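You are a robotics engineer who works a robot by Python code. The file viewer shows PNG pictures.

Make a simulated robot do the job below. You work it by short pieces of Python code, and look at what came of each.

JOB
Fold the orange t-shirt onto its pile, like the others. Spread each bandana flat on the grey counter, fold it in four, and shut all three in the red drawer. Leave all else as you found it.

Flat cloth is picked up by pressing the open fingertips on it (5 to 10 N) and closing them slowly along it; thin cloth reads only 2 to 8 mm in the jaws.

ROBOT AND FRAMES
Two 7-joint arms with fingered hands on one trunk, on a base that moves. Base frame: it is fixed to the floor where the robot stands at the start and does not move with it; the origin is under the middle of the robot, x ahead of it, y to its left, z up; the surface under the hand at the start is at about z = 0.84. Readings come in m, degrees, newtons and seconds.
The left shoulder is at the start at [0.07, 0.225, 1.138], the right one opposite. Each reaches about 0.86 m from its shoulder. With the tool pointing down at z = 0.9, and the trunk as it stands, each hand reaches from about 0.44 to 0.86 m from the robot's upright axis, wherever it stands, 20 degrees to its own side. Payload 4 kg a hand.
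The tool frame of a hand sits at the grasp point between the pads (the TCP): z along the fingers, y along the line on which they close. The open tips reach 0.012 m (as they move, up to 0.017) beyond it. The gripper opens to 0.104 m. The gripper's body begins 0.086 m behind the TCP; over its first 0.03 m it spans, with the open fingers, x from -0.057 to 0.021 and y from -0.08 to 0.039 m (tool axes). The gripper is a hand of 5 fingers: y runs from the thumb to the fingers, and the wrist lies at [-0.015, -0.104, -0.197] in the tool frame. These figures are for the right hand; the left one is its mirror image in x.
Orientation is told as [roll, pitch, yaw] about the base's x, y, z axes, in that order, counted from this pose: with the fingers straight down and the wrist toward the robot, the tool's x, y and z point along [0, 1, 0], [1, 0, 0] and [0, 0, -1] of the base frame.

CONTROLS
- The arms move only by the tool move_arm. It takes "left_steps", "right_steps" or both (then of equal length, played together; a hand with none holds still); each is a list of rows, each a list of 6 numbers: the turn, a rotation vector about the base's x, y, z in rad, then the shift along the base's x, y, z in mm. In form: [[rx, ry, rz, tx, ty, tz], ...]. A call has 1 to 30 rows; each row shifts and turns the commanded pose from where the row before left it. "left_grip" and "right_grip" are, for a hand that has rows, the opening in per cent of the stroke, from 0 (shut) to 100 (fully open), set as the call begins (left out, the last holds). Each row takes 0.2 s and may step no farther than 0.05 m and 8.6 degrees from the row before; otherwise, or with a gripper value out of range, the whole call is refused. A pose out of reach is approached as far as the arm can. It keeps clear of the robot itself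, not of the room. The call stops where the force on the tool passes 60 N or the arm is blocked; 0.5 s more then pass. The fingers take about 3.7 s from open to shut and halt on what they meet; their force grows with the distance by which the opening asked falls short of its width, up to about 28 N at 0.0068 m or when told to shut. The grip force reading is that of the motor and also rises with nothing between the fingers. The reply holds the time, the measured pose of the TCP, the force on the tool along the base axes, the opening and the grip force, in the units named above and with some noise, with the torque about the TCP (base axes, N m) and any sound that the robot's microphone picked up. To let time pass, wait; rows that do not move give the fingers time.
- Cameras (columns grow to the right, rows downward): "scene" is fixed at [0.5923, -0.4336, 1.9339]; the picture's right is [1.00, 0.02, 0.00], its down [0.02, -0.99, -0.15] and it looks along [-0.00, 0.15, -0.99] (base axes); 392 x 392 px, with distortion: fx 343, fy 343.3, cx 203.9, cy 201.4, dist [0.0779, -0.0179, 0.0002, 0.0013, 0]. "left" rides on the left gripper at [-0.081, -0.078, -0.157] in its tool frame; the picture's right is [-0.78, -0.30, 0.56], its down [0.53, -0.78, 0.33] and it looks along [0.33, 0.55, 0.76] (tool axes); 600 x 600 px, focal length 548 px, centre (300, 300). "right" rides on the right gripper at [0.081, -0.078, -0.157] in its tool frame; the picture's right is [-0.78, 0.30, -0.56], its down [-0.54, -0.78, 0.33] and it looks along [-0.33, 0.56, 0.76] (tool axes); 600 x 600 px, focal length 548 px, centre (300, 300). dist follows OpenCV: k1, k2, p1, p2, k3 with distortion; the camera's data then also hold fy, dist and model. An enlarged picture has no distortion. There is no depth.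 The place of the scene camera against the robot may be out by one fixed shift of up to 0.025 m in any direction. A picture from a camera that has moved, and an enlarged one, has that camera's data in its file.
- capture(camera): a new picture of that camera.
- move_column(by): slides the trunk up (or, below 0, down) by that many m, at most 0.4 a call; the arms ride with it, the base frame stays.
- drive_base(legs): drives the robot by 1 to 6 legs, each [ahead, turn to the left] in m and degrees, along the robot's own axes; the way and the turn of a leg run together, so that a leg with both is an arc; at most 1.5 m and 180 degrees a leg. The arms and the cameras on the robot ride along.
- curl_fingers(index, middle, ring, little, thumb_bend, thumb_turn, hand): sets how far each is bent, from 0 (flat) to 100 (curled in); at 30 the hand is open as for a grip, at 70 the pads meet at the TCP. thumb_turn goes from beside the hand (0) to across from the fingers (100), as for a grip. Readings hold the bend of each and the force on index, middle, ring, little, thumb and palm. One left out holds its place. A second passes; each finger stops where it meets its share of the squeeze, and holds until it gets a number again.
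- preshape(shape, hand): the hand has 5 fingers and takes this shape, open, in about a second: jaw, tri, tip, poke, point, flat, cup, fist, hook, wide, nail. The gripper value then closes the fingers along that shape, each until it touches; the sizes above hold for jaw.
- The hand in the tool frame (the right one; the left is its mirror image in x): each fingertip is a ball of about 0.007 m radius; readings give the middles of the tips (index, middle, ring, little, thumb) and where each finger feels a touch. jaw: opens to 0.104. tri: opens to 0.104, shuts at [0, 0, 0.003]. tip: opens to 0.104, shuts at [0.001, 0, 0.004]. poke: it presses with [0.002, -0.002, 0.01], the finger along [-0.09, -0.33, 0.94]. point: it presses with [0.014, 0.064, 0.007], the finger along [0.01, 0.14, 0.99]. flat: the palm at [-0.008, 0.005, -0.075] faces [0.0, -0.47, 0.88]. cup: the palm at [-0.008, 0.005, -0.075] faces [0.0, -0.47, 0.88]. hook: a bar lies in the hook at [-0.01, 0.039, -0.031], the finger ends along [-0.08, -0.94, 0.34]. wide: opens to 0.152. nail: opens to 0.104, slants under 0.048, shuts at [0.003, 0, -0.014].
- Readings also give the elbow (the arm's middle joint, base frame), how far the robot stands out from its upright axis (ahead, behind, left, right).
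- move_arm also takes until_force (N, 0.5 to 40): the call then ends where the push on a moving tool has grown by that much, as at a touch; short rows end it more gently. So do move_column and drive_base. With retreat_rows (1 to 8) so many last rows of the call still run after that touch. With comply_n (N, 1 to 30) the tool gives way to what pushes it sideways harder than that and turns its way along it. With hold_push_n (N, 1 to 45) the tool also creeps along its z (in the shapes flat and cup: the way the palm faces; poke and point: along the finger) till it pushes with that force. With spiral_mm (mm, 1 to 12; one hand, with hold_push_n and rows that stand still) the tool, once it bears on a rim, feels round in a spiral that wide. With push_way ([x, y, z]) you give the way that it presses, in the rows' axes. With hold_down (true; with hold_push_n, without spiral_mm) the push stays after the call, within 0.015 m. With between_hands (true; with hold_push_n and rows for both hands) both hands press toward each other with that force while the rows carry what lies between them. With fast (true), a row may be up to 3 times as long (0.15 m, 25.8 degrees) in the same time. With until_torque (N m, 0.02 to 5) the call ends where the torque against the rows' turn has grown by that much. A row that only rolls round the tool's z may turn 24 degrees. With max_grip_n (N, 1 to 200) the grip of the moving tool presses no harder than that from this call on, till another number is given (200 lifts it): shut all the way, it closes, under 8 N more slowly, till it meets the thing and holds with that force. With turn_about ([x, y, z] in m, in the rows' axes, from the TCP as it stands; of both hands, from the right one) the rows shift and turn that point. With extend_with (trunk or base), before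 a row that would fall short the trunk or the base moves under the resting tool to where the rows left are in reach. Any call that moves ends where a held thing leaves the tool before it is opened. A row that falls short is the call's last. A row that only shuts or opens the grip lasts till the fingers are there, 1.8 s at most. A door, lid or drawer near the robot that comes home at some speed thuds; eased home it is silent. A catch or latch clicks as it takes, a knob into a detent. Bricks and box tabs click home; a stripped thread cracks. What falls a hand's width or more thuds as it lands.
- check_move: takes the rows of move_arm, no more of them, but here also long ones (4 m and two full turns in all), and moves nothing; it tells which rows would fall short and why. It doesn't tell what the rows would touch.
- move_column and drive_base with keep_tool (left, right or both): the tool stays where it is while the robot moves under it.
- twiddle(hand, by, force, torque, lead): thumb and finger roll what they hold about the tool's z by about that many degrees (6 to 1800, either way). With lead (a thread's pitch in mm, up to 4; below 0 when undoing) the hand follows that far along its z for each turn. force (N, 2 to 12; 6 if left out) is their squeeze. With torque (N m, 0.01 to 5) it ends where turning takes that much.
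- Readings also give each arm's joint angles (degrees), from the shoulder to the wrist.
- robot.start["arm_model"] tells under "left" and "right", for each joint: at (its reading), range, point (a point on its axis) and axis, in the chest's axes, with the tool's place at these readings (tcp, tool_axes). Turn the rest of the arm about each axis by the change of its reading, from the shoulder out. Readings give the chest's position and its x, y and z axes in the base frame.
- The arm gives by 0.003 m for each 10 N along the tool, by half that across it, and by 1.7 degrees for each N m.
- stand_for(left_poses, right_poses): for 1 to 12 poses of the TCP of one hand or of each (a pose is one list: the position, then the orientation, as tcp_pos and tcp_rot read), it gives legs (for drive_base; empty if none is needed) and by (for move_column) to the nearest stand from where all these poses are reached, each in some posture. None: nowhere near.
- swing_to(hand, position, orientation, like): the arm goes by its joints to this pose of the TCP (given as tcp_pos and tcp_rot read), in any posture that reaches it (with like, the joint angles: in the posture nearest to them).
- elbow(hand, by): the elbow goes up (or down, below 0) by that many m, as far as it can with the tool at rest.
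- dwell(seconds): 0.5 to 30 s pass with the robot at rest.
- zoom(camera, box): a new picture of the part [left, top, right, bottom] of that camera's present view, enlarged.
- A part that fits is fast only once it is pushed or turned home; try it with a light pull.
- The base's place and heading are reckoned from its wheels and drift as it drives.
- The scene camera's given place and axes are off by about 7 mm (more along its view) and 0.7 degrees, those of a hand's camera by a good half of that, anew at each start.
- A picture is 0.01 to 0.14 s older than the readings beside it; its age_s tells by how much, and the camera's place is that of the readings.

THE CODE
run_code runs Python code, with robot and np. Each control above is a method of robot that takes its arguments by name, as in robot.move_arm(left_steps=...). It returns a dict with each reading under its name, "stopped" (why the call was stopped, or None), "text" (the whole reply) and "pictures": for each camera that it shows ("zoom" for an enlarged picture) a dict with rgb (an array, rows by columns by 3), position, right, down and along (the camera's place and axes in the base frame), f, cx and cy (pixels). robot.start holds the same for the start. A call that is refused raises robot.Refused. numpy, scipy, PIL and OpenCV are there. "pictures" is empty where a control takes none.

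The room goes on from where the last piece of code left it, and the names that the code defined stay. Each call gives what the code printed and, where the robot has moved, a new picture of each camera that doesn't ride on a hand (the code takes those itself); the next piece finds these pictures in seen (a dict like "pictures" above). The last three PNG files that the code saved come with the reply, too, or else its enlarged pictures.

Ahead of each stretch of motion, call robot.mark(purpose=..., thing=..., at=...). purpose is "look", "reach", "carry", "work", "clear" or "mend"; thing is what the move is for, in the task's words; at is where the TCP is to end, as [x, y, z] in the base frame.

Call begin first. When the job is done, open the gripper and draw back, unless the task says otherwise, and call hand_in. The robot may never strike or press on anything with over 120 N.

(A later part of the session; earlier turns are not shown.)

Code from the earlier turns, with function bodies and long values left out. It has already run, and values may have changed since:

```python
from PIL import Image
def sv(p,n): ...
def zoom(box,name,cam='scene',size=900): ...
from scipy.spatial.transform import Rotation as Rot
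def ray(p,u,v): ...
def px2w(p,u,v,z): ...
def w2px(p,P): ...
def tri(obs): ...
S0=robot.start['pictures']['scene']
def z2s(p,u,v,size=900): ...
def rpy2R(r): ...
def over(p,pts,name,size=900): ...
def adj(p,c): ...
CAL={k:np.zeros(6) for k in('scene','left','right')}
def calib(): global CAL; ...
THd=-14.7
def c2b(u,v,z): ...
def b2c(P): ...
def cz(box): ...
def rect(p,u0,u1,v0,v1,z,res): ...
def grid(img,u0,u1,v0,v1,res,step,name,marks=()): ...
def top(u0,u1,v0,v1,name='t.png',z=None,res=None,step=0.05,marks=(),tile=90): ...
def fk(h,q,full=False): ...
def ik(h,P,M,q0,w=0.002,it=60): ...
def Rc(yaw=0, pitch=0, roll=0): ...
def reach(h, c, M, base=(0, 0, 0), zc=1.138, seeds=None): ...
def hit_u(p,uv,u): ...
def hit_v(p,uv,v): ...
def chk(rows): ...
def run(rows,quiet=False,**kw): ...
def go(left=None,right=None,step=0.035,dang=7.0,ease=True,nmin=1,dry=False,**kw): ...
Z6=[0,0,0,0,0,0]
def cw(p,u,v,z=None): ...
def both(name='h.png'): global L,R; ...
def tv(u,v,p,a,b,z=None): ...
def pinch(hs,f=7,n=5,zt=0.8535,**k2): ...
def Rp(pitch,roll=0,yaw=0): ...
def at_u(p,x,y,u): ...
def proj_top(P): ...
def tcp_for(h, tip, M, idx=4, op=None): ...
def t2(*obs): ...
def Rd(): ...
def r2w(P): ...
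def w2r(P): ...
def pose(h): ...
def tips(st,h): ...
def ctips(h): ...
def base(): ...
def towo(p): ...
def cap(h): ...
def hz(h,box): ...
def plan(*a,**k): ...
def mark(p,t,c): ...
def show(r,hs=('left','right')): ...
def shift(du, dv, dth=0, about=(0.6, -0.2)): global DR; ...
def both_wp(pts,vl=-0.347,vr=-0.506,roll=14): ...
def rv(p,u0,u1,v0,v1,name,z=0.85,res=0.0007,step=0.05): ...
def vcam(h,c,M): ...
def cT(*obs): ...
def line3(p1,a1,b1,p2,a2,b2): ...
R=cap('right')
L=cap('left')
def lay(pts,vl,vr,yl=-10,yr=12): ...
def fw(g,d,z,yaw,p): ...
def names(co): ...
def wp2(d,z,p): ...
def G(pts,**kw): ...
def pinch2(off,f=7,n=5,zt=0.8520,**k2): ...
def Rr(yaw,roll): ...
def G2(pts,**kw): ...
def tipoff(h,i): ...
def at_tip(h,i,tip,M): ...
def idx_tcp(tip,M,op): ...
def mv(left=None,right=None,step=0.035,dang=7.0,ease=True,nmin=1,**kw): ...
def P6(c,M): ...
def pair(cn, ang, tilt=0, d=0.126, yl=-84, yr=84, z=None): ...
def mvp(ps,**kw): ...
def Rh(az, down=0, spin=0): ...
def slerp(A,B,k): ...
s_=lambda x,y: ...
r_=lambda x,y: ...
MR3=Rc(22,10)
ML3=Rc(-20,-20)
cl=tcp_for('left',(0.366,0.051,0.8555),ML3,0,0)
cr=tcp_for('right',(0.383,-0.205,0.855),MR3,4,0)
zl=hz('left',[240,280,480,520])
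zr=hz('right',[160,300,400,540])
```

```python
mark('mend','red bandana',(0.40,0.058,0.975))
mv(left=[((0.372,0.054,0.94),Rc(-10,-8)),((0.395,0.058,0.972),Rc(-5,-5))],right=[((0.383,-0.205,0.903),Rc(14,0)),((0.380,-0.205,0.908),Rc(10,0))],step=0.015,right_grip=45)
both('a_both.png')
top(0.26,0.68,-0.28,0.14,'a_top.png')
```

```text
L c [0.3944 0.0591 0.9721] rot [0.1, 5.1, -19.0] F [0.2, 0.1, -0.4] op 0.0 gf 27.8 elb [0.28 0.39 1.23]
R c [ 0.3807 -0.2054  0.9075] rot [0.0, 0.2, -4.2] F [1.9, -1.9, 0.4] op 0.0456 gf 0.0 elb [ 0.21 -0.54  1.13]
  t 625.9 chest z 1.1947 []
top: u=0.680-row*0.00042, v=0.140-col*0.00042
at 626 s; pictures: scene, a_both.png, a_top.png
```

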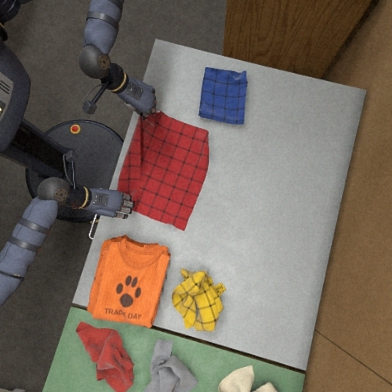

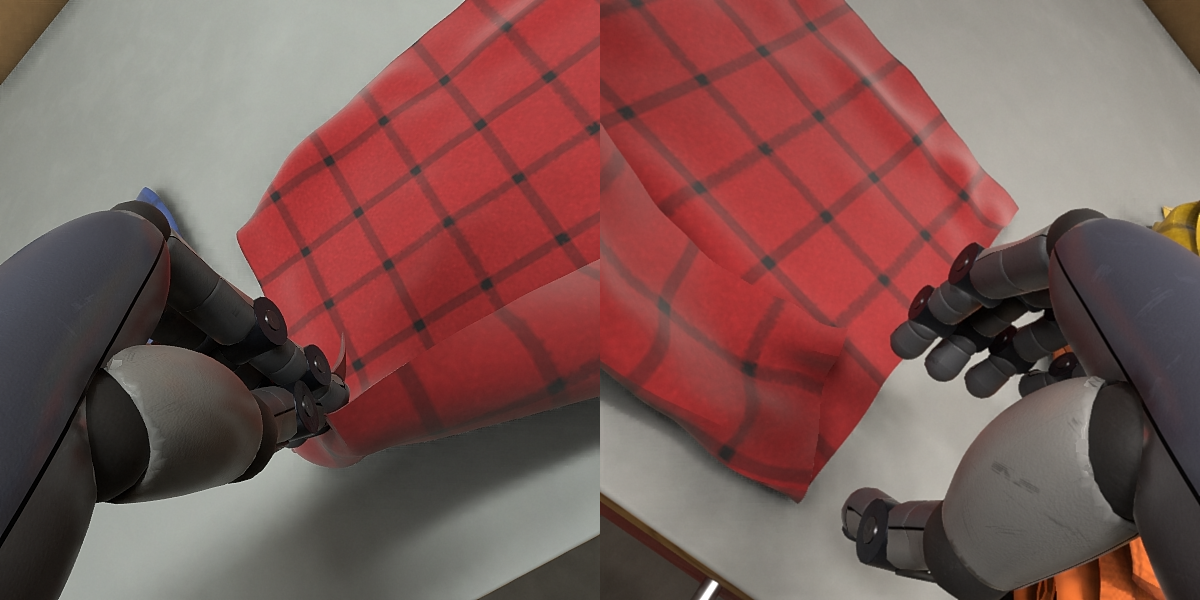

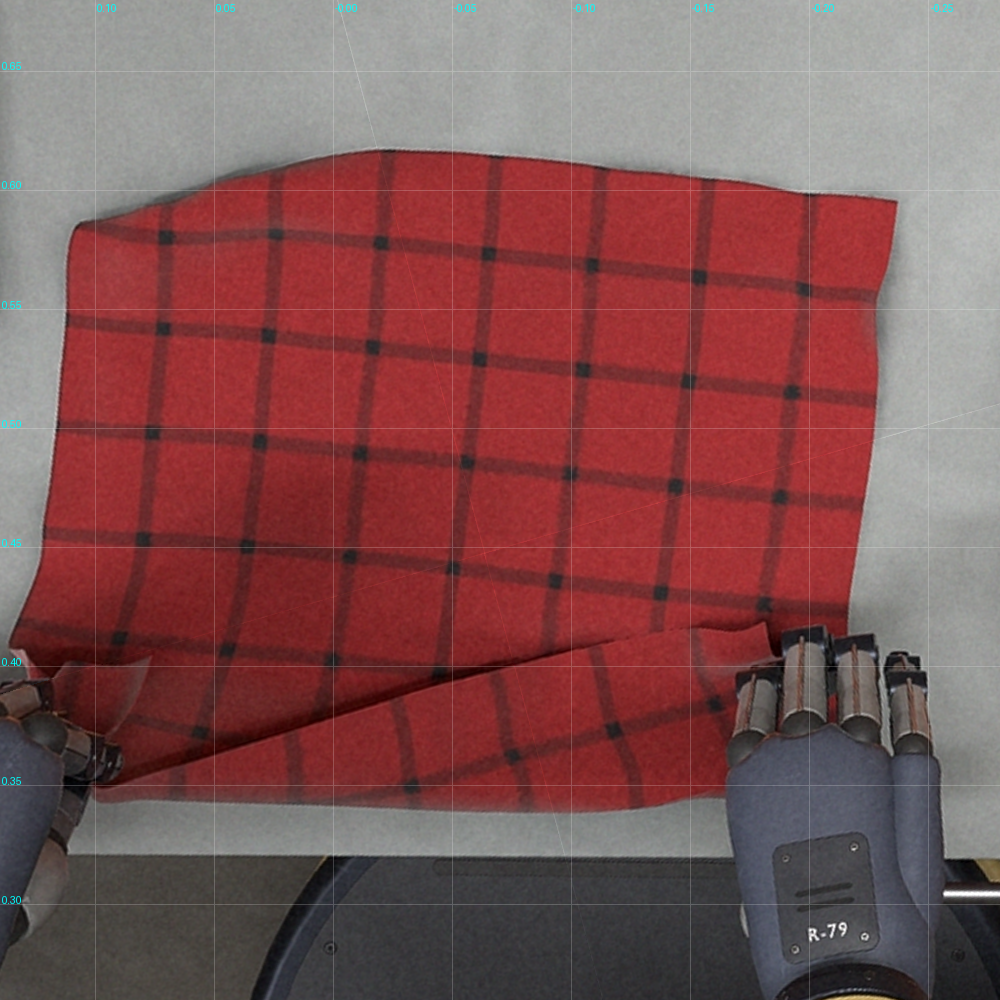

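```python
zr=hz('right',[60,200,300,440]); zl=hz('left',[260,280,460,480])
Image.fromarray(np.hstack([zl['rgb'],zr['rgb']])).save('a_z1.png')
top(0.34,0.46,-0.23,-0.05,'a_t3.png')
print(tv(0.419,-0.182,R,240,328),tv(0.416,-0.151,R,183,299),tv(0.409,-0.109,R,96,246))
print('dots',tv(0.384,-0.161,R,148,369),tv(0.373,-0.118,R,64,305))
```

```text
top: u=0.460-row*0.00018, v=-0.050-col*0.00018
(array([ 0.423 , -0.1821,  0.8552]), 0.0013) (array([ 0.4183, -0.1528,  0.8504]), 0.0006) (array([ 0.4111, -0.111 ,  0.8485]), 0.0007)
dots (array([ 0.3853, -0.1614,  0.8445]), 0.0001) (array([ 0.3781, -0.1205,  0.8583]), 0.0002)
at 626 s; pictures: a_z1.png, a_t3.png
```

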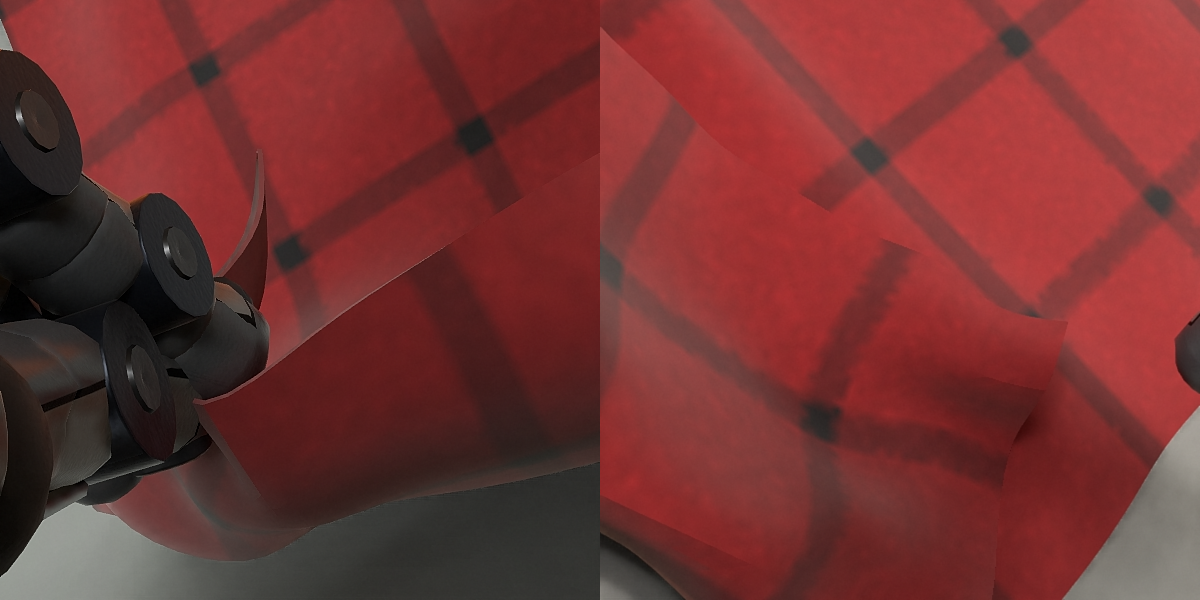

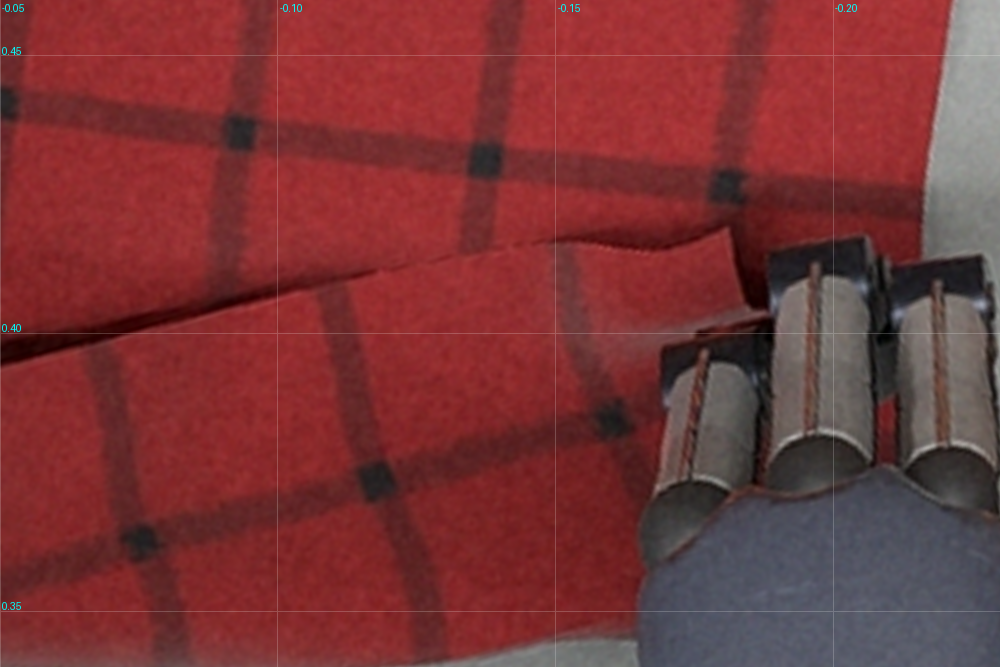

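```python
MR=Rc(8,-20)
cr=tcp_for('right',(0.455,-0.143,0.885),MR,0,45); print(cr)
mv(left=[((0.41,0.072,0.985),Rc(-5,-6)),((0.425,0.083,0.995),Rc(-5,-8))],right=[((0.41,-0.18,0.912),Rc(9,-10)),(tuple(cr),MR)],step=0.015)
print(ctips('right').round(4))
both('a_both.png')
top(0.26,0.68,-0.28,0.14,'a_top.png')
zr=hz('right',[60,240,360,540]); Image.fromarray(zr['rgb']).save('a_z1.png')
```

```text
[ 0.42725291 -0.14437503  0.89932719]
L c [0.4252 0.0821 0.9947] rot [-0.2, 7.6, -19.6] F [0.4, 0.9, -0.6] op 0.0 gf 28.1 elb [0.26 0.4  1.24]
R c [ 0.4266 -0.144   0.8998] rot [-0.1, 20.2, -6.4] F [1.5, -1.2, -1.0] op 0.0456 gf 0.0 elb [ 0.3  -0.46  1.13]
  t 628.2 chest z 1.1947 []
[[ 0.4517 -0.1341  0.8848]
 [ 0.4543 -0.1516  0.8859]
 [ 0.4588 -0.1675  0.8892]
 [ 0.4672 -0.1808  0.8991]
 [ 0.3969 -0.1482  0.9078]]
top: u=0.680-row*0.00042, v=0.140-col*0.00042
at 628 s; pictures: scene, a_both.png, a_top.png, a_z1.png
```

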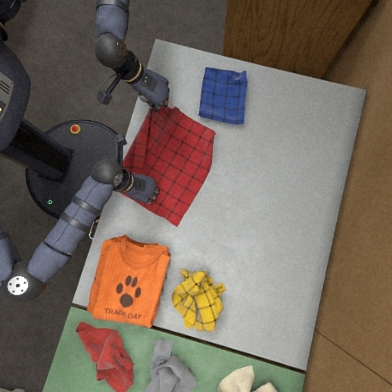

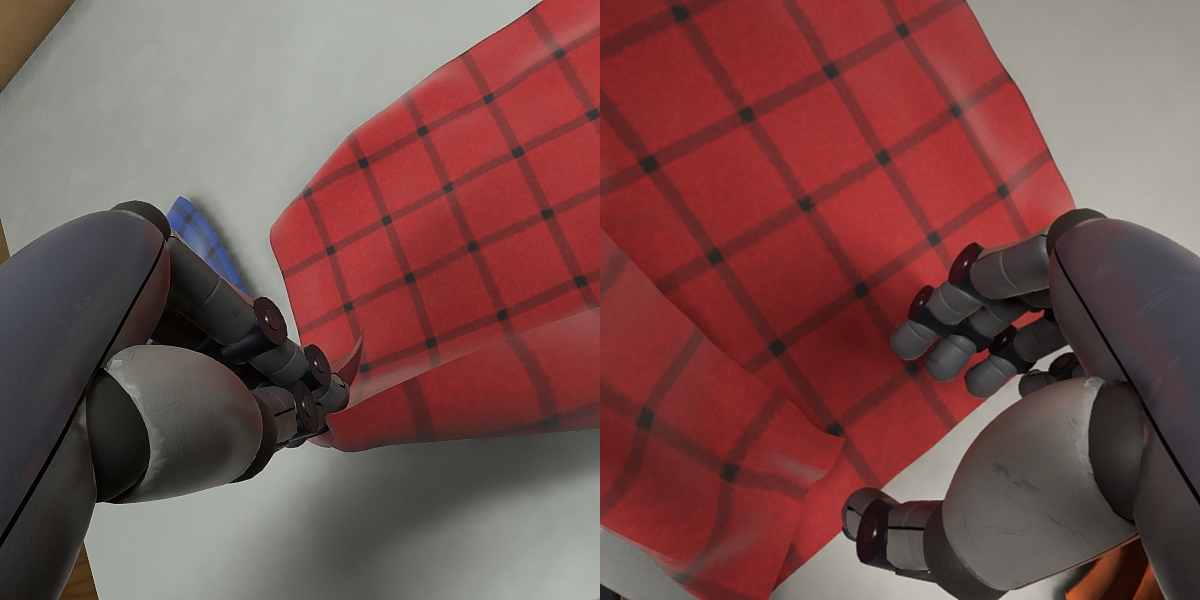

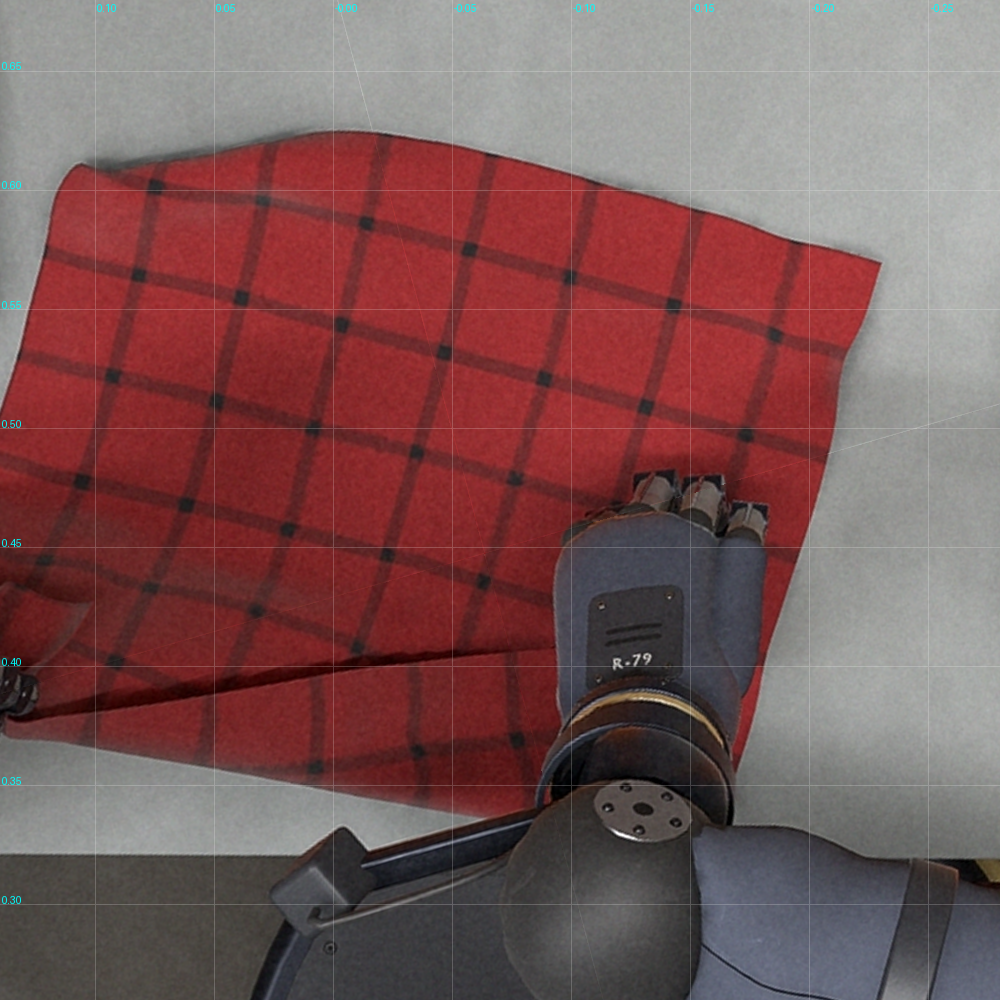

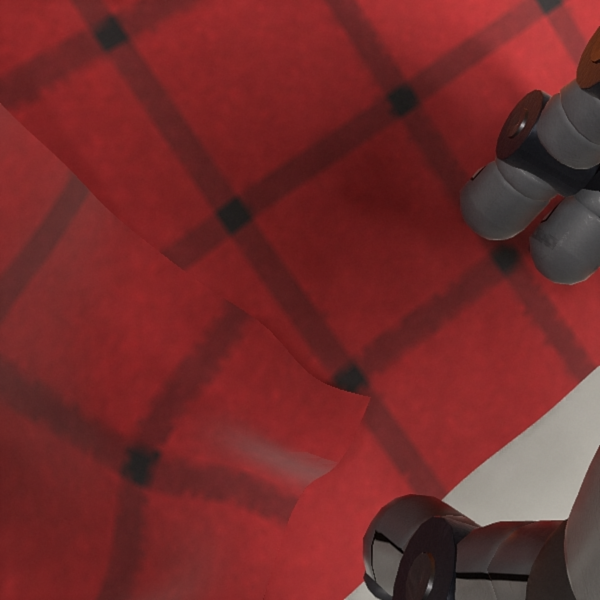

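```python
print('line2',tv(0.407,-0.074,R,102,330),'dot2',tv(0.3685,-0.0775,R,47,415),'dot3',tv(0.364,-0.036,L,545,421))
for z in (0.843,0.85,0.856,0.862): print(z,'corner',cw(zr,368,397,z),'line1',cw(zr,245,311,z),'kink',cw(zr,186,268,z),'line2',cw(zr,85,188,z),'far',cw(zr,0,105,z),'dot1',cw(zr,139,466,z))
print('line3',tv(0.404,-0.033,L,598,305))
zl=hz('left',[330,230,600,500]); Image.fromarray(zl['rgb']).save('a_z1.png')
```

```text
line2 (array([ 0.4112, -0.0773,  0.8572]), 0.0001) dot2 (array([ 0.3769, -0.082 ,  0.8671]), 0.0009) dot3 (array([ 0.3831, -0.0047,  0.8682]), 0.0388)
0.843 corner [ 0.4126 -0.1539  0.843 ] line1 [ 0.411  -0.1204  0.843 ] kink [ 0.4106 -0.1051  0.843 ] line2 [ 0.4108 -0.0795  0.843 ] far [ 0.4133 -0.0573  0.843 ] dot1 [ 0.375  -0.1229  0.843 ]
0.85 corner [ 0.4122 -0.1511  0.85  ] line1 [ 0.4107 -0.1186  0.85  ] kink [ 0.4102 -0.1038  0.85  ] line2 [ 0.4105 -0.0789  0.85  ] far [ 0.4129 -0.0574  0.85  ] dot1 [ 0.3758 -0.121   0.85  ]
0.856 corner [ 0.4119 -0.1487  0.856 ] line1 [ 0.4104 -0.1171  0.856 ] kink [ 0.4099 -0.1026  0.856 ] line2 [ 0.4102 -0.0785  0.856 ] far [ 0.4125 -0.0575  0.856 ] dot1 [ 0.3764 -0.1194  0.856 ]
0.862 corner [ 0.4115 -0.1463  0.862 ] line1 [ 0.4101 -0.1155  0.862 ] kink [ 0.4097 -0.1015  0.862 ] line2 [ 0.4099 -0.078   0.862 ] far [ 0.4122 -0.0577  0.862 ] dot1 [ 0.3771 -0.1178  0.862 ]
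line3 (array([ 0.4191, -0.0303,  0.8734]), 0.0122)
at 628 s; pictures: a_z1.png
```

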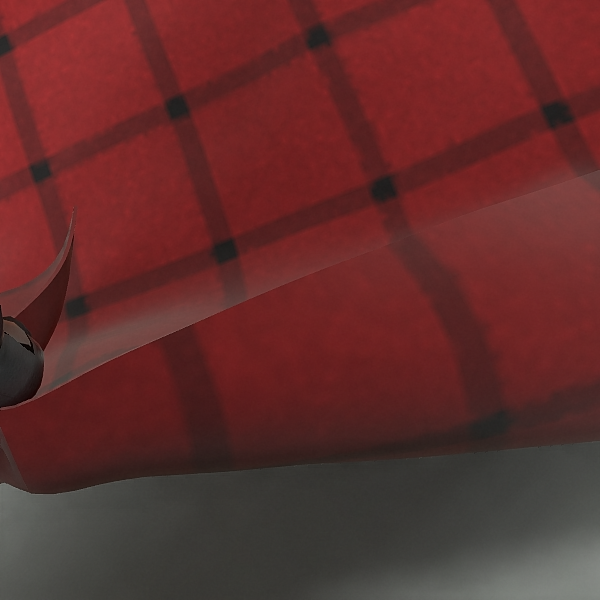

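```python
MR=Rc(28,-25)
def idxp(t,M,op,h='right'):
    half=0.0075+0.052*op/100
    o=np.array([0.006*(1 if h=='right' else -1),half-0.001,0.005])
    return (tuple(np.array(t)-b2c(M@o)),M)
print(tipoff('right',0))
w=[idxp(t,MR,52) for t in [(0.440,-0.075,0.872),(0.424,-0.060,0.853),(0.410,-0.060,0.8512),(0.397,-0.063,0.8512)]]
go(right=w,step=0.012,dry=True)
```

```text
[0.00639656 0.02978915 0.00501164]
12 rows every row is in reach
right fingertips at the last pose, as now bent (base frame): [[0.376, -0.159, 0.853], [0.381, -0.176, 0.854], [0.387, -0.191, 0.857], [0.397, -0.204, 0.867], [0.325, -0.178, 0.88]]
at 628 s; pictures: scene
```

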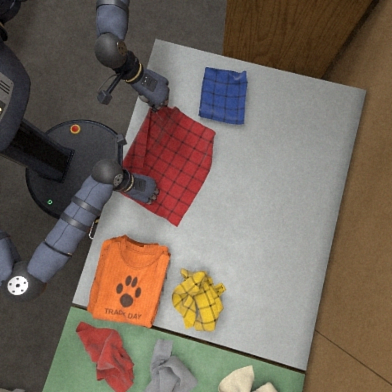

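```python
mark('mend','red bandana',(0.38,-0.12,0.868))
mv(right=w,step=0.012,right_grip=52)
print(ctips('right').round(4))
both('a_both.png')
zr=hz('right',[160,220,440,500]); Image.fromarray(zr['rgb']).save('a_z1.png')
```

```text
R c [ 0.3749 -0.081   0.87  ] rot [-0.1, 24.7, 13.2] F [2.5, 0.1, 0.0] op 0.054 gf 0.0 elb [ 0.32 -0.41  1.12]
  t 631.0 chest z 1.1928 []
[[ 0.398  -0.063   0.8509]
 [ 0.406  -0.0772  0.8524]
 [ 0.4152 -0.0898  0.8553]
 [ 0.4292 -0.1012  0.8659]
 [ 0.3459 -0.0966  0.8813]]
at 631 s; pictures: scene, a_both.png, a_z1.png
```

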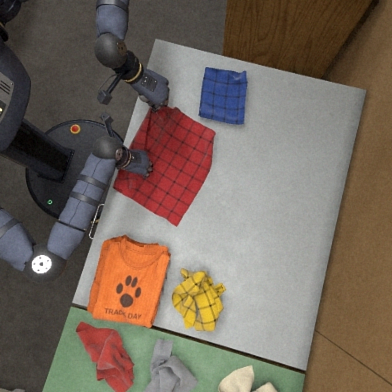

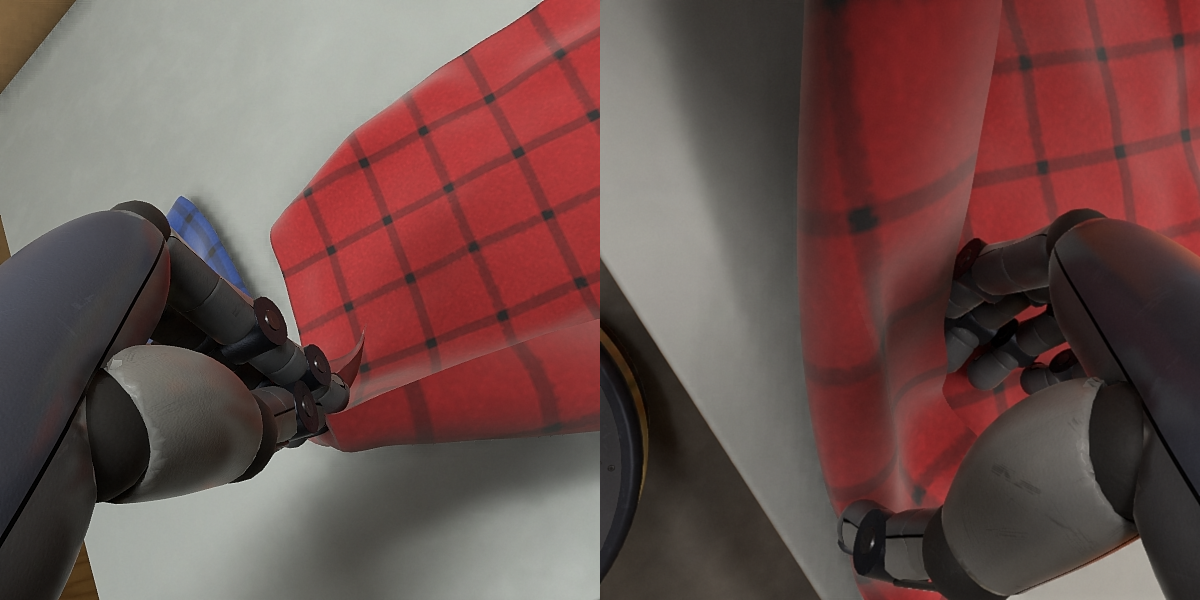

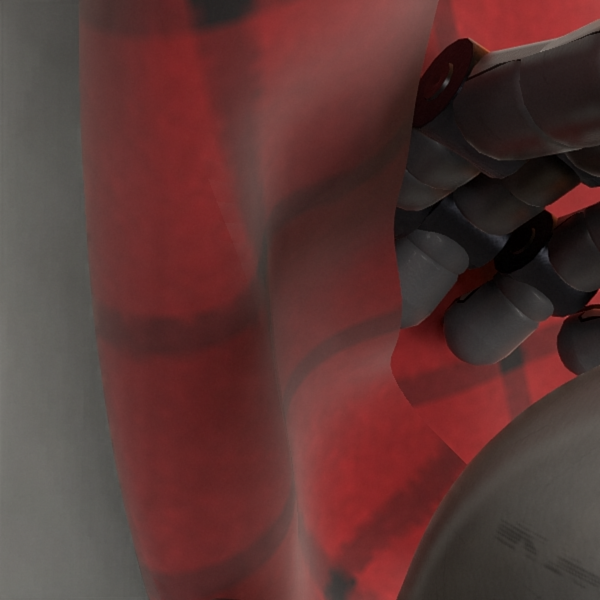

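```python
w=[idxp(t,MR,52) for t in [(0.392,-0.070,0.8515),(0.390,-0.085,0.8515),(0.390,-0.097,0.852)]]
mv(right=w,step=0.007)
print(ctips('right').round(4))
both('a_both.png')
zr=hz('right',[160,220,440,500]); Image.fromarray(zr['rgb']).save('a_z1.png')
```

```text
R c [ 0.3683 -0.1158  0.8704] rot [0.0, 25.2, 13.8] F [0.9, 2.6, -1.1] op 0.054 gf 0.0 elb [ 0.3  -0.44  1.12]
  t 633.0 chest z 1.1927 []
[[ 0.391  -0.0975  0.8511]
 [ 0.3992 -0.1116  0.8525]
 [ 0.4085 -0.1241  0.8554]
 [ 0.4228 -0.1354  0.8659]
 [ 0.3395 -0.1316  0.882 ]]
at 633 s; pictures: scene, a_both.png, a_z1.png
```

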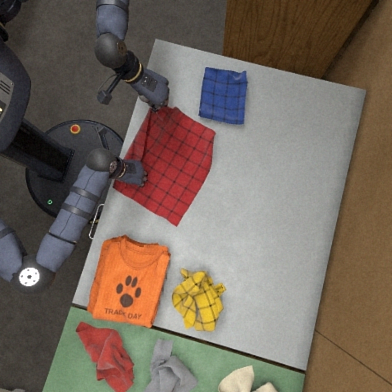

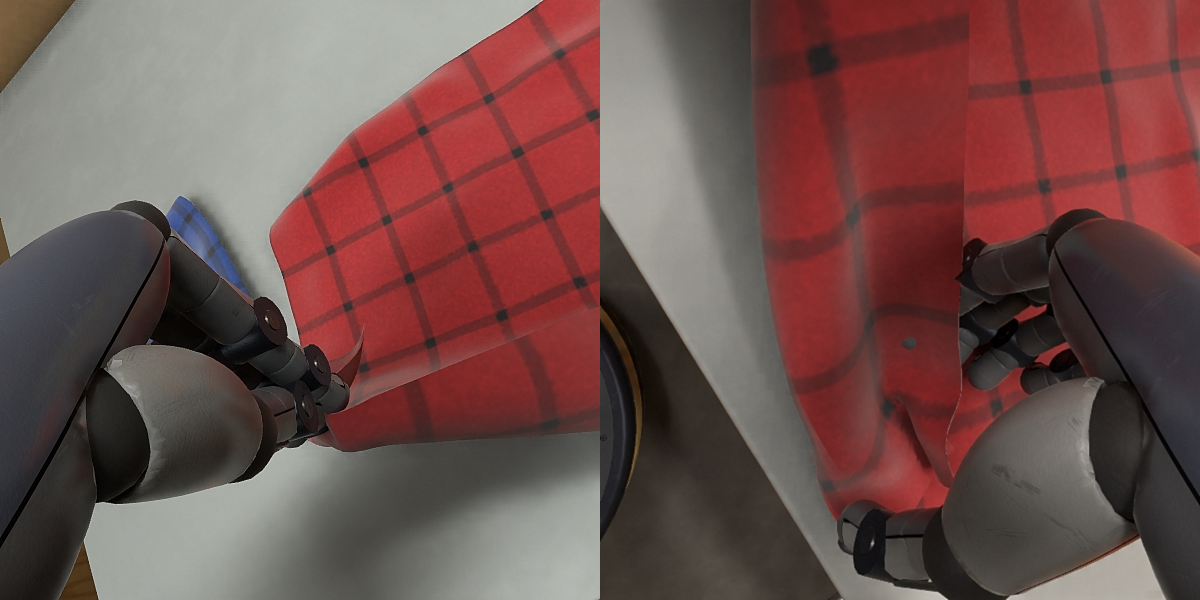

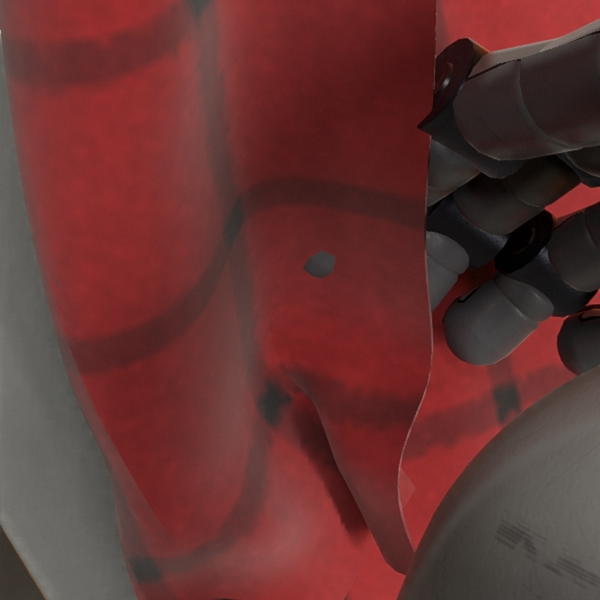

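```python
MR=Rc(22,-25)
w=[idxp(t,M,52) for t,M in [((0.389,-0.107,0.854),Rc(25,-25)),((0.388,-0.117,0.859),MR)]]
mv(right=w,step=0.007)
print(ctips('right').round(4))
both('a_both.png')
zr=hz('right',[160,220,440,500]); Image.fromarray(zr['rgb']).save('a_z1.png')
```

```text
R c [ 0.3636 -0.1328  0.8778] rot [0.1, 24.7, 7.9] F [1.6, 0.6, -1.4] op 0.054 gf 0.1 elb [ 0.29 -0.46  1.12]
  t 634.3 chest z 1.1927 []
[[ 0.3882 -0.117   0.8587]
 [ 0.3948 -0.1319  0.8601]
 [ 0.4028 -0.1453  0.863 ]
 [ 0.4157 -0.158   0.8735]
 [ 0.3332 -0.1457  0.8891]]
at 634 s; pictures: scene, a_both.png, a_z1.png
```

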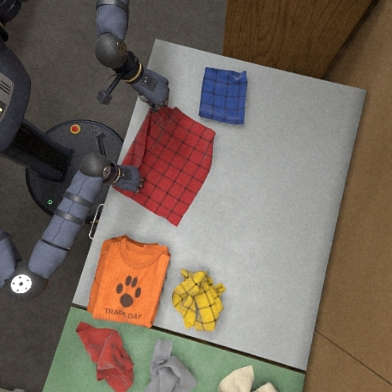

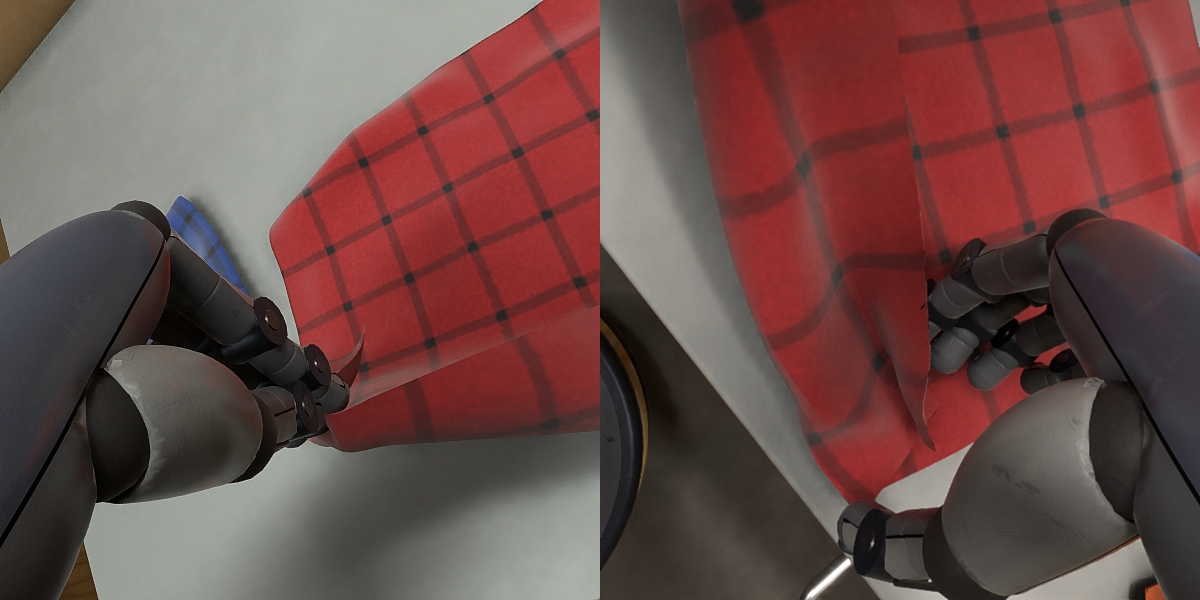

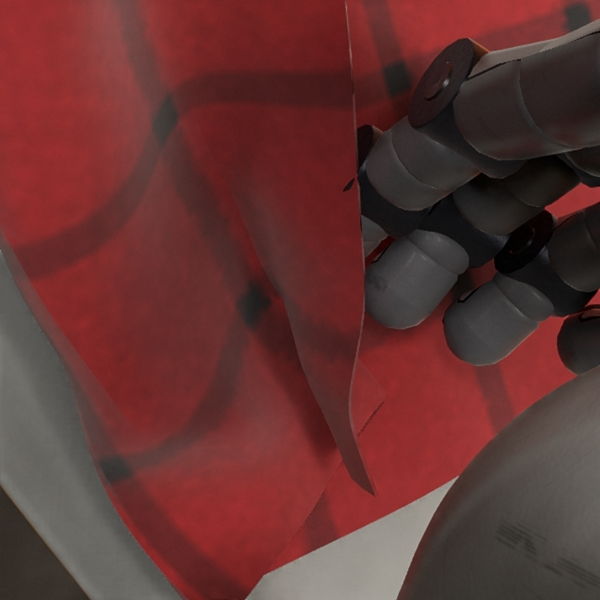

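```python
MR=Rc(18,-22)
mv(right=[idxp((0.386,-0.119,0.8575),MR,0)],nmin=9,ease=False,right_grip=0)
show(robot.move_arm(right_steps=[Z6]*2))
both('a_both.png')
zr=hz('right',[160,260,440,540]); Image.fromarray(zr['rgb']).save('a_z1.png')
```

```text
R c [ 0.3843 -0.1256  0.864 ] rot [-0.1, 22.3, 4.0] F [1.3, 1.3, -0.5] op 0.0 gf 0.8 elb [ 0.3  -0.45  1.11]
  t 636.6 chest z 1.1927 []
L c [0.4252 0.0822 0.9945] rot [-0.2, 7.6, -19.6] F [0.8, 0.8, -1.2] op 0.0 gf 28.1 elb [0.26 0.4  1.24]
R c [ 0.3843 -0.1256  0.8641] rot [-0.1, 22.3, 3.7] F [0.9, 0.7, -0.7] op 0.0 gf 27.8 elb [ 0.3  -0.45  1.11]
  t 637.5 chest z 1.1927 []
at 638 s; pictures: scene, a_both.png, a_z1.png
```

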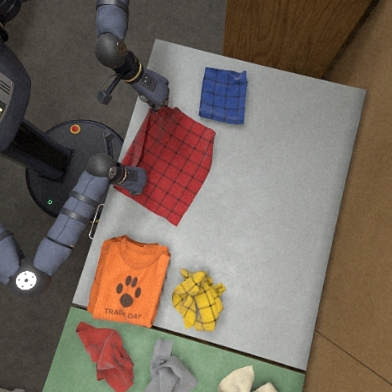

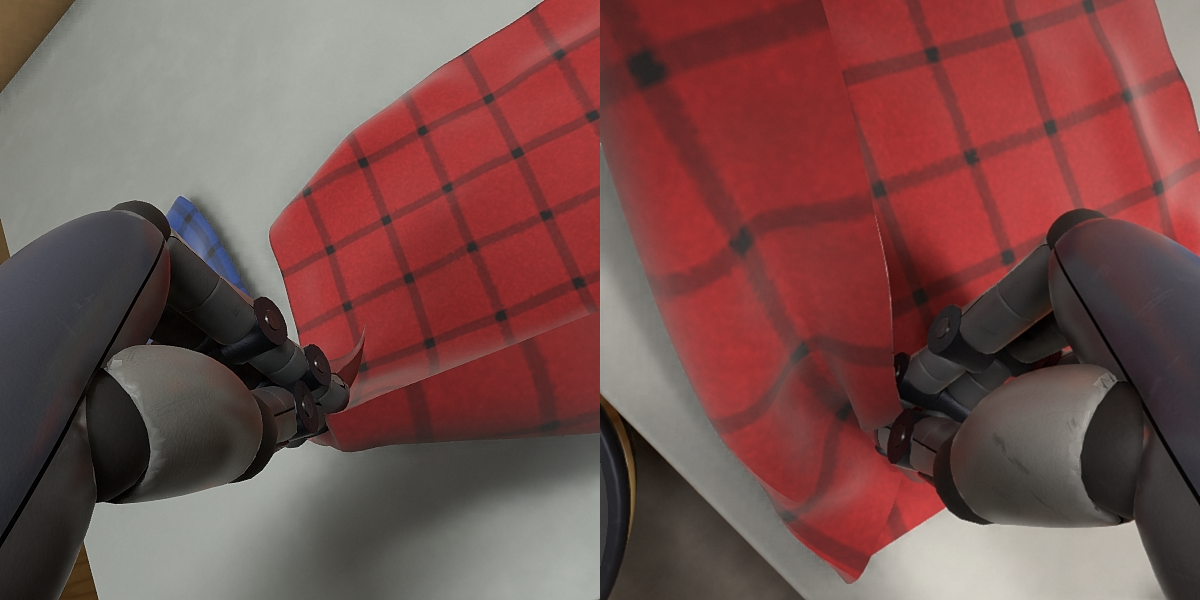

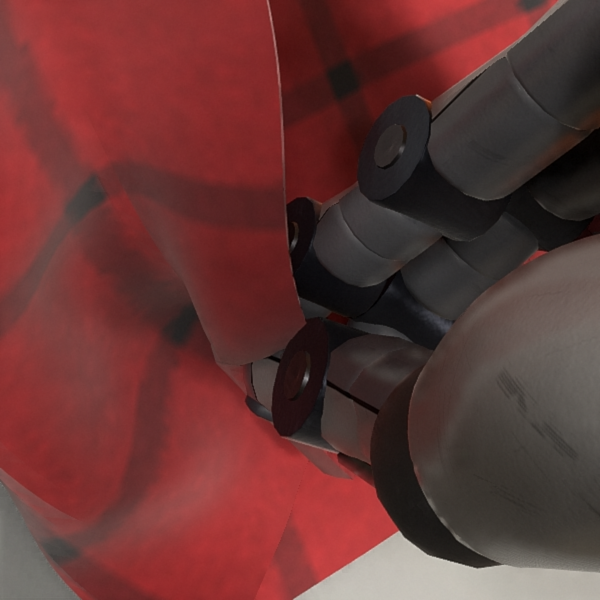

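```python
mark('work','red bandana',(0.57,-0.19,0.87))
mv(left=[((0.435,0.085,0.997),Rc(-8,-9)),((0.452,0.091,0.999),Rc(-12,-10)),((0.468,0.097,1.0),Rc(-15,-12))],
   right=[((0.376,-0.135,0.92),Rc(8,-18)),((0.39,-0.146,0.97),Rc(-2,-14)),((0.410,-0.152,0.992),Rc(-8,-12))],step=0.018)
both('a_both.png')
top(0.28,0.72,-0.27,0.20,'a_top.png')
```

```text
L c [0.4676 0.0975 1.0002] rot [0.0, 12.4, -29.1] F [0.2, 0.1, 0.6] op 0.0 gf 2.8 elb [0.27 0.4  1.24]
R c [ 0.41   -0.1524  0.9925] rot [-0.2, 11.8, -22.3] F [1.3, 1.2, -1.3] op 0.0 gf 27.6 elb [ 0.3  -0.46  1.18]
  t 640.8 chest z 1.1917 []
top: u=0.720-row*0.00047, v=0.200-col*0.00047
at 641 s; pictures: scene, a_both.png, a_top.png
```

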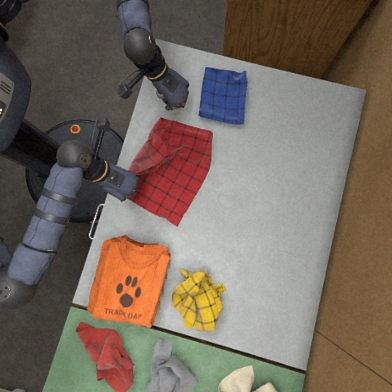

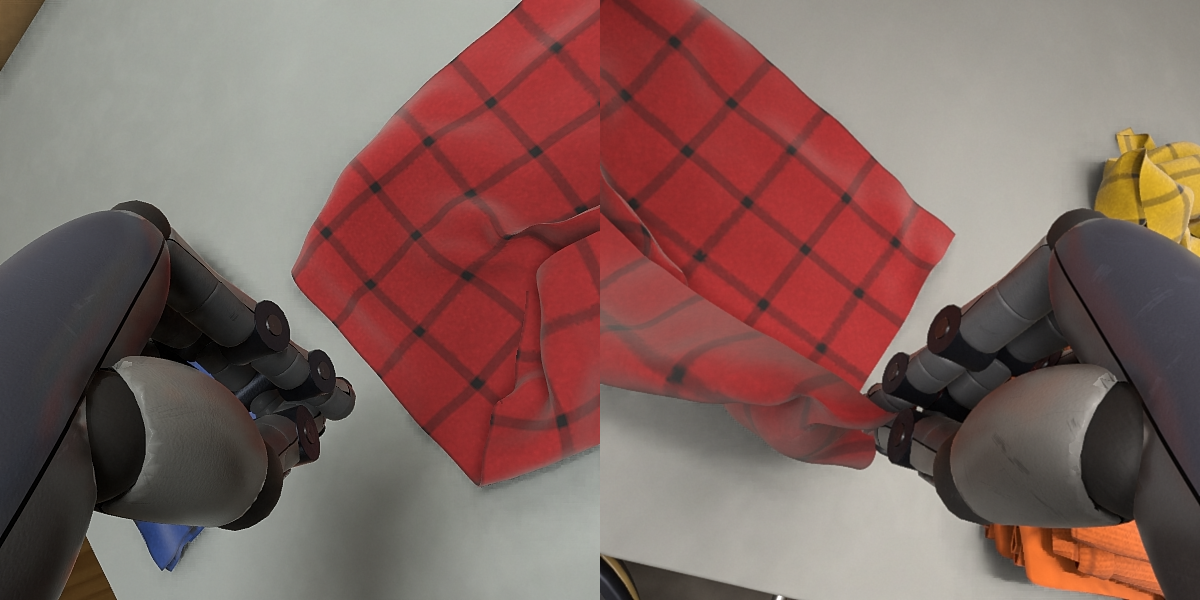

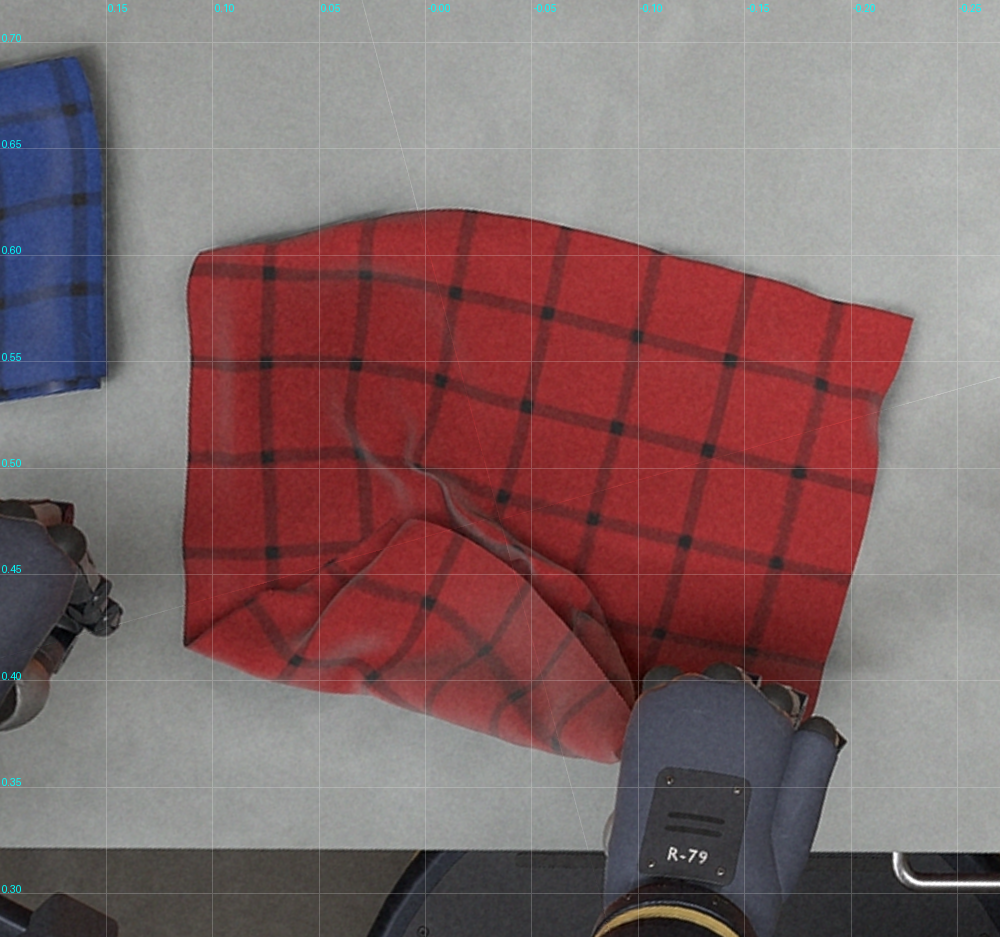

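```python
def Lh(az,down):
    # mirror image of Rh: left hand, index up; az: direction of the fingers (counter frame)
    M=Rh(-az,down); Rz=Rot.from_euler('z',THd,degrees=True).as_matrix()
    Mc=Rz.T@M; Mc=np.diag([1,-1,1])@Mc@np.diag([-1,1,1]); return Rz@Mc
print(np.round([b2c(Lh(-55,12)[:,i]) for i in range(3)],2))
wl=[((0.44,0.10,1.03),slerp(pose('left')[1],Lh(-55,15),0.4)),((0.42,0.07,1.05),Lh(-55,15))]
wr=[((0.46,-0.13,1.14),Rc(0,10)),((0.52,-0.10,1.32),Rc(10,35))]
go(left=wl,right=wr,dry=True)
print(reach('right',wr[-1][0],wr[-1][1],base(),1.19),reach('left',(0.50,-0.06,1.03),Lh(-55,12),base(),1.19))
```

```text
[[-0.12  0.17 -0.98]
 [ 0.82  0.57  0.  ]
 [ 0.56 -0.8  -0.21]]
16 rows left hand would fall short: row 13, 14, 15 (row 13: joint 4 at its end (1 is at the shoulder); short by 0.007 m and 7.0 degrees; the last pose is in reach with the trunk moved by 0.05 m; with extend_with the robot looks for a place from which the rows are in reach)
left fingertips at the last pose, as now bent (base frame): [[0.436, -0.041, 1.058], [0.439, -0.036, 1.037], [0.436, -0.029, 1.024], [0.432, -0.013, 1.012], [0.432, -0.035, 1.048]]
right fingertips at the last pose, as now bent (base frame): [[0.494, -0.218, 1.318], [0.487, -0.236, 1.316], [0.486, -0.252, 1.318], [0.479, -0.267, 1.33], [0.488, -0.226, 1.316]]
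(np.float64(0.0), array([  87.,   15.,  -39.,  109.,   30., -103.,   44.]), array([ 0.34, -0.35,  1.19])) (np.float64(0.0), array([ 15.,  12., -36., 124., -15., -56., 113.]), array([0.13, 0.23, 0.88]))
at 641 s; pictures: scene
```

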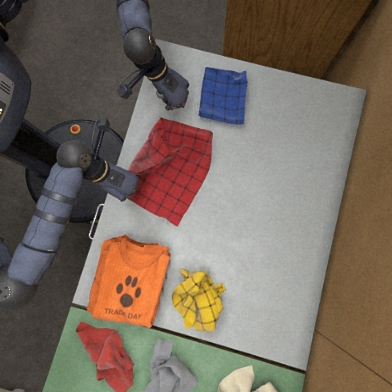

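```python
wl=[((0.48,0.11,1.03),slerp(pose('left')[1],Lh(-55,15),0.4)),((0.50,0.08,1.05),Lh(-55,15))]
wr=[((0.49,-0.12,1.14),Rc(0,10)),((0.58,-0.09,1.32),Rc(10,35))]
mark('mend','red bandana',(0.58,-0.09,1.32))
mv(left=wl,right=wr,step=0.025,left_grip=50)
both('a_both.png')
p=cz([90,60,230,200]); Image.fromarray(p['rgb']).save('a_z1.png')
```

```text
L c [0.5002 0.0807 1.0502] rot [-74.9, -0.2, 21.0] F [5.2, 0.1, -2.8] op 0.0518 gf 0.1 elb [0.17 0.46 1.11]
R c [ 0.5797 -0.0897  1.32  ] rot [0.3, -34.8, -4.4] F [-3.0, -0.8, -0.7] op 0.0 gf 28.1 elb [ 0.31 -0.41  1.29]
  t 645.0 chest z 1.1923 []
at 646 s; pictures: scene, a_both.png, a_z1.png
```

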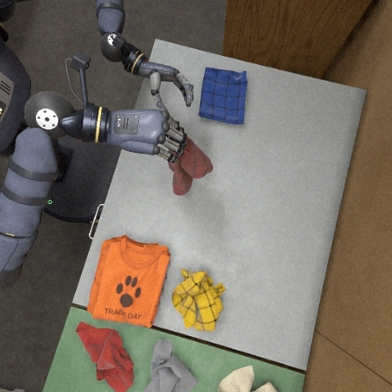

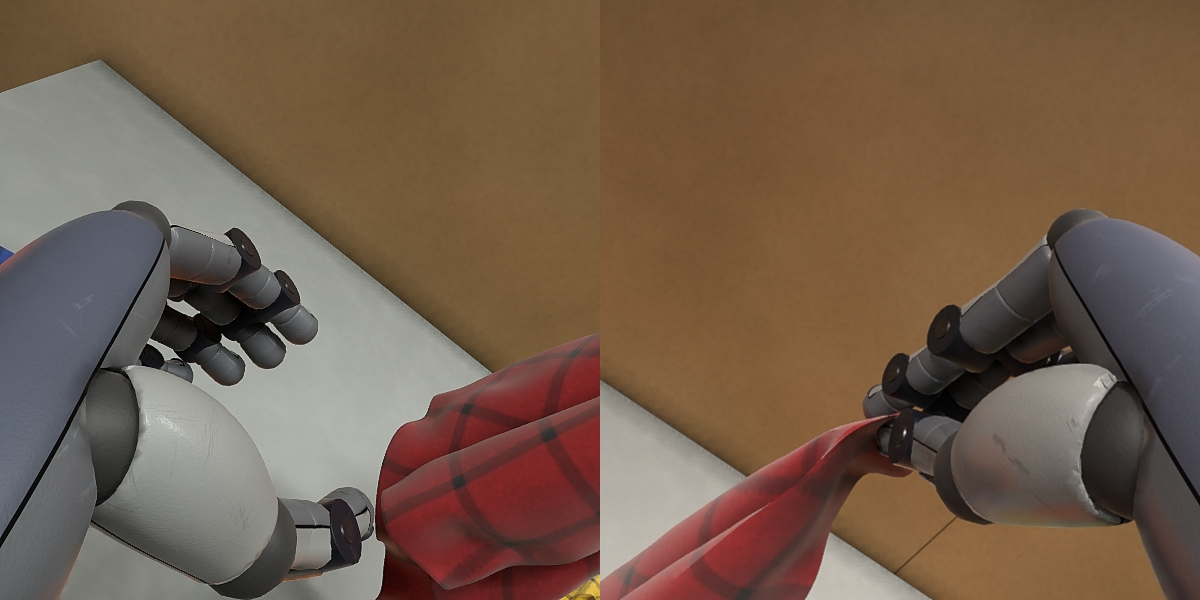

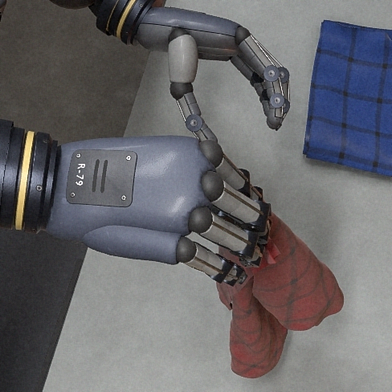

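```python
zl=hz('left',[340,340,600,600]); zr=hz('right',[0,330,320,600])
p=cz([150,120,230,200])
Image.fromarray(np.hstack([zl['rgb'],np.array(Image.fromarray(p['rgb']).resize((600,600)))])).save('a_z1.png')
print(b2c(L['position']),b2c(L['along']),b2c(L['right']),b2c(L['down']))
for z in (1.0,1.02,1.04,1.06): print(z,cw(L,444,588,z),cw(L,380,535,z))
```

```text
[0.3629829  0.14358769 1.16853821] [ 0.82869603 -0.20249542 -0.52175146] [ 0.18657374 -0.77898126  0.59863975] [-0.52775266 -0.59346106 -0.60764428]
1.0 [ 0.5109 -0.0337  1.    ] [0.5157 0.0052 1.    ]
1.02 [ 0.4934 -0.0126  1.02  ] [0.4975 0.0216 1.02  ]
1.04 [0.4758 0.0084 1.04  ] [0.4794 0.038  1.04  ]
1.06 [0.4583 0.0294 1.06  ] [0.4613 0.0544 1.06  ]
at 649 s; pictures: a_z1.png
```

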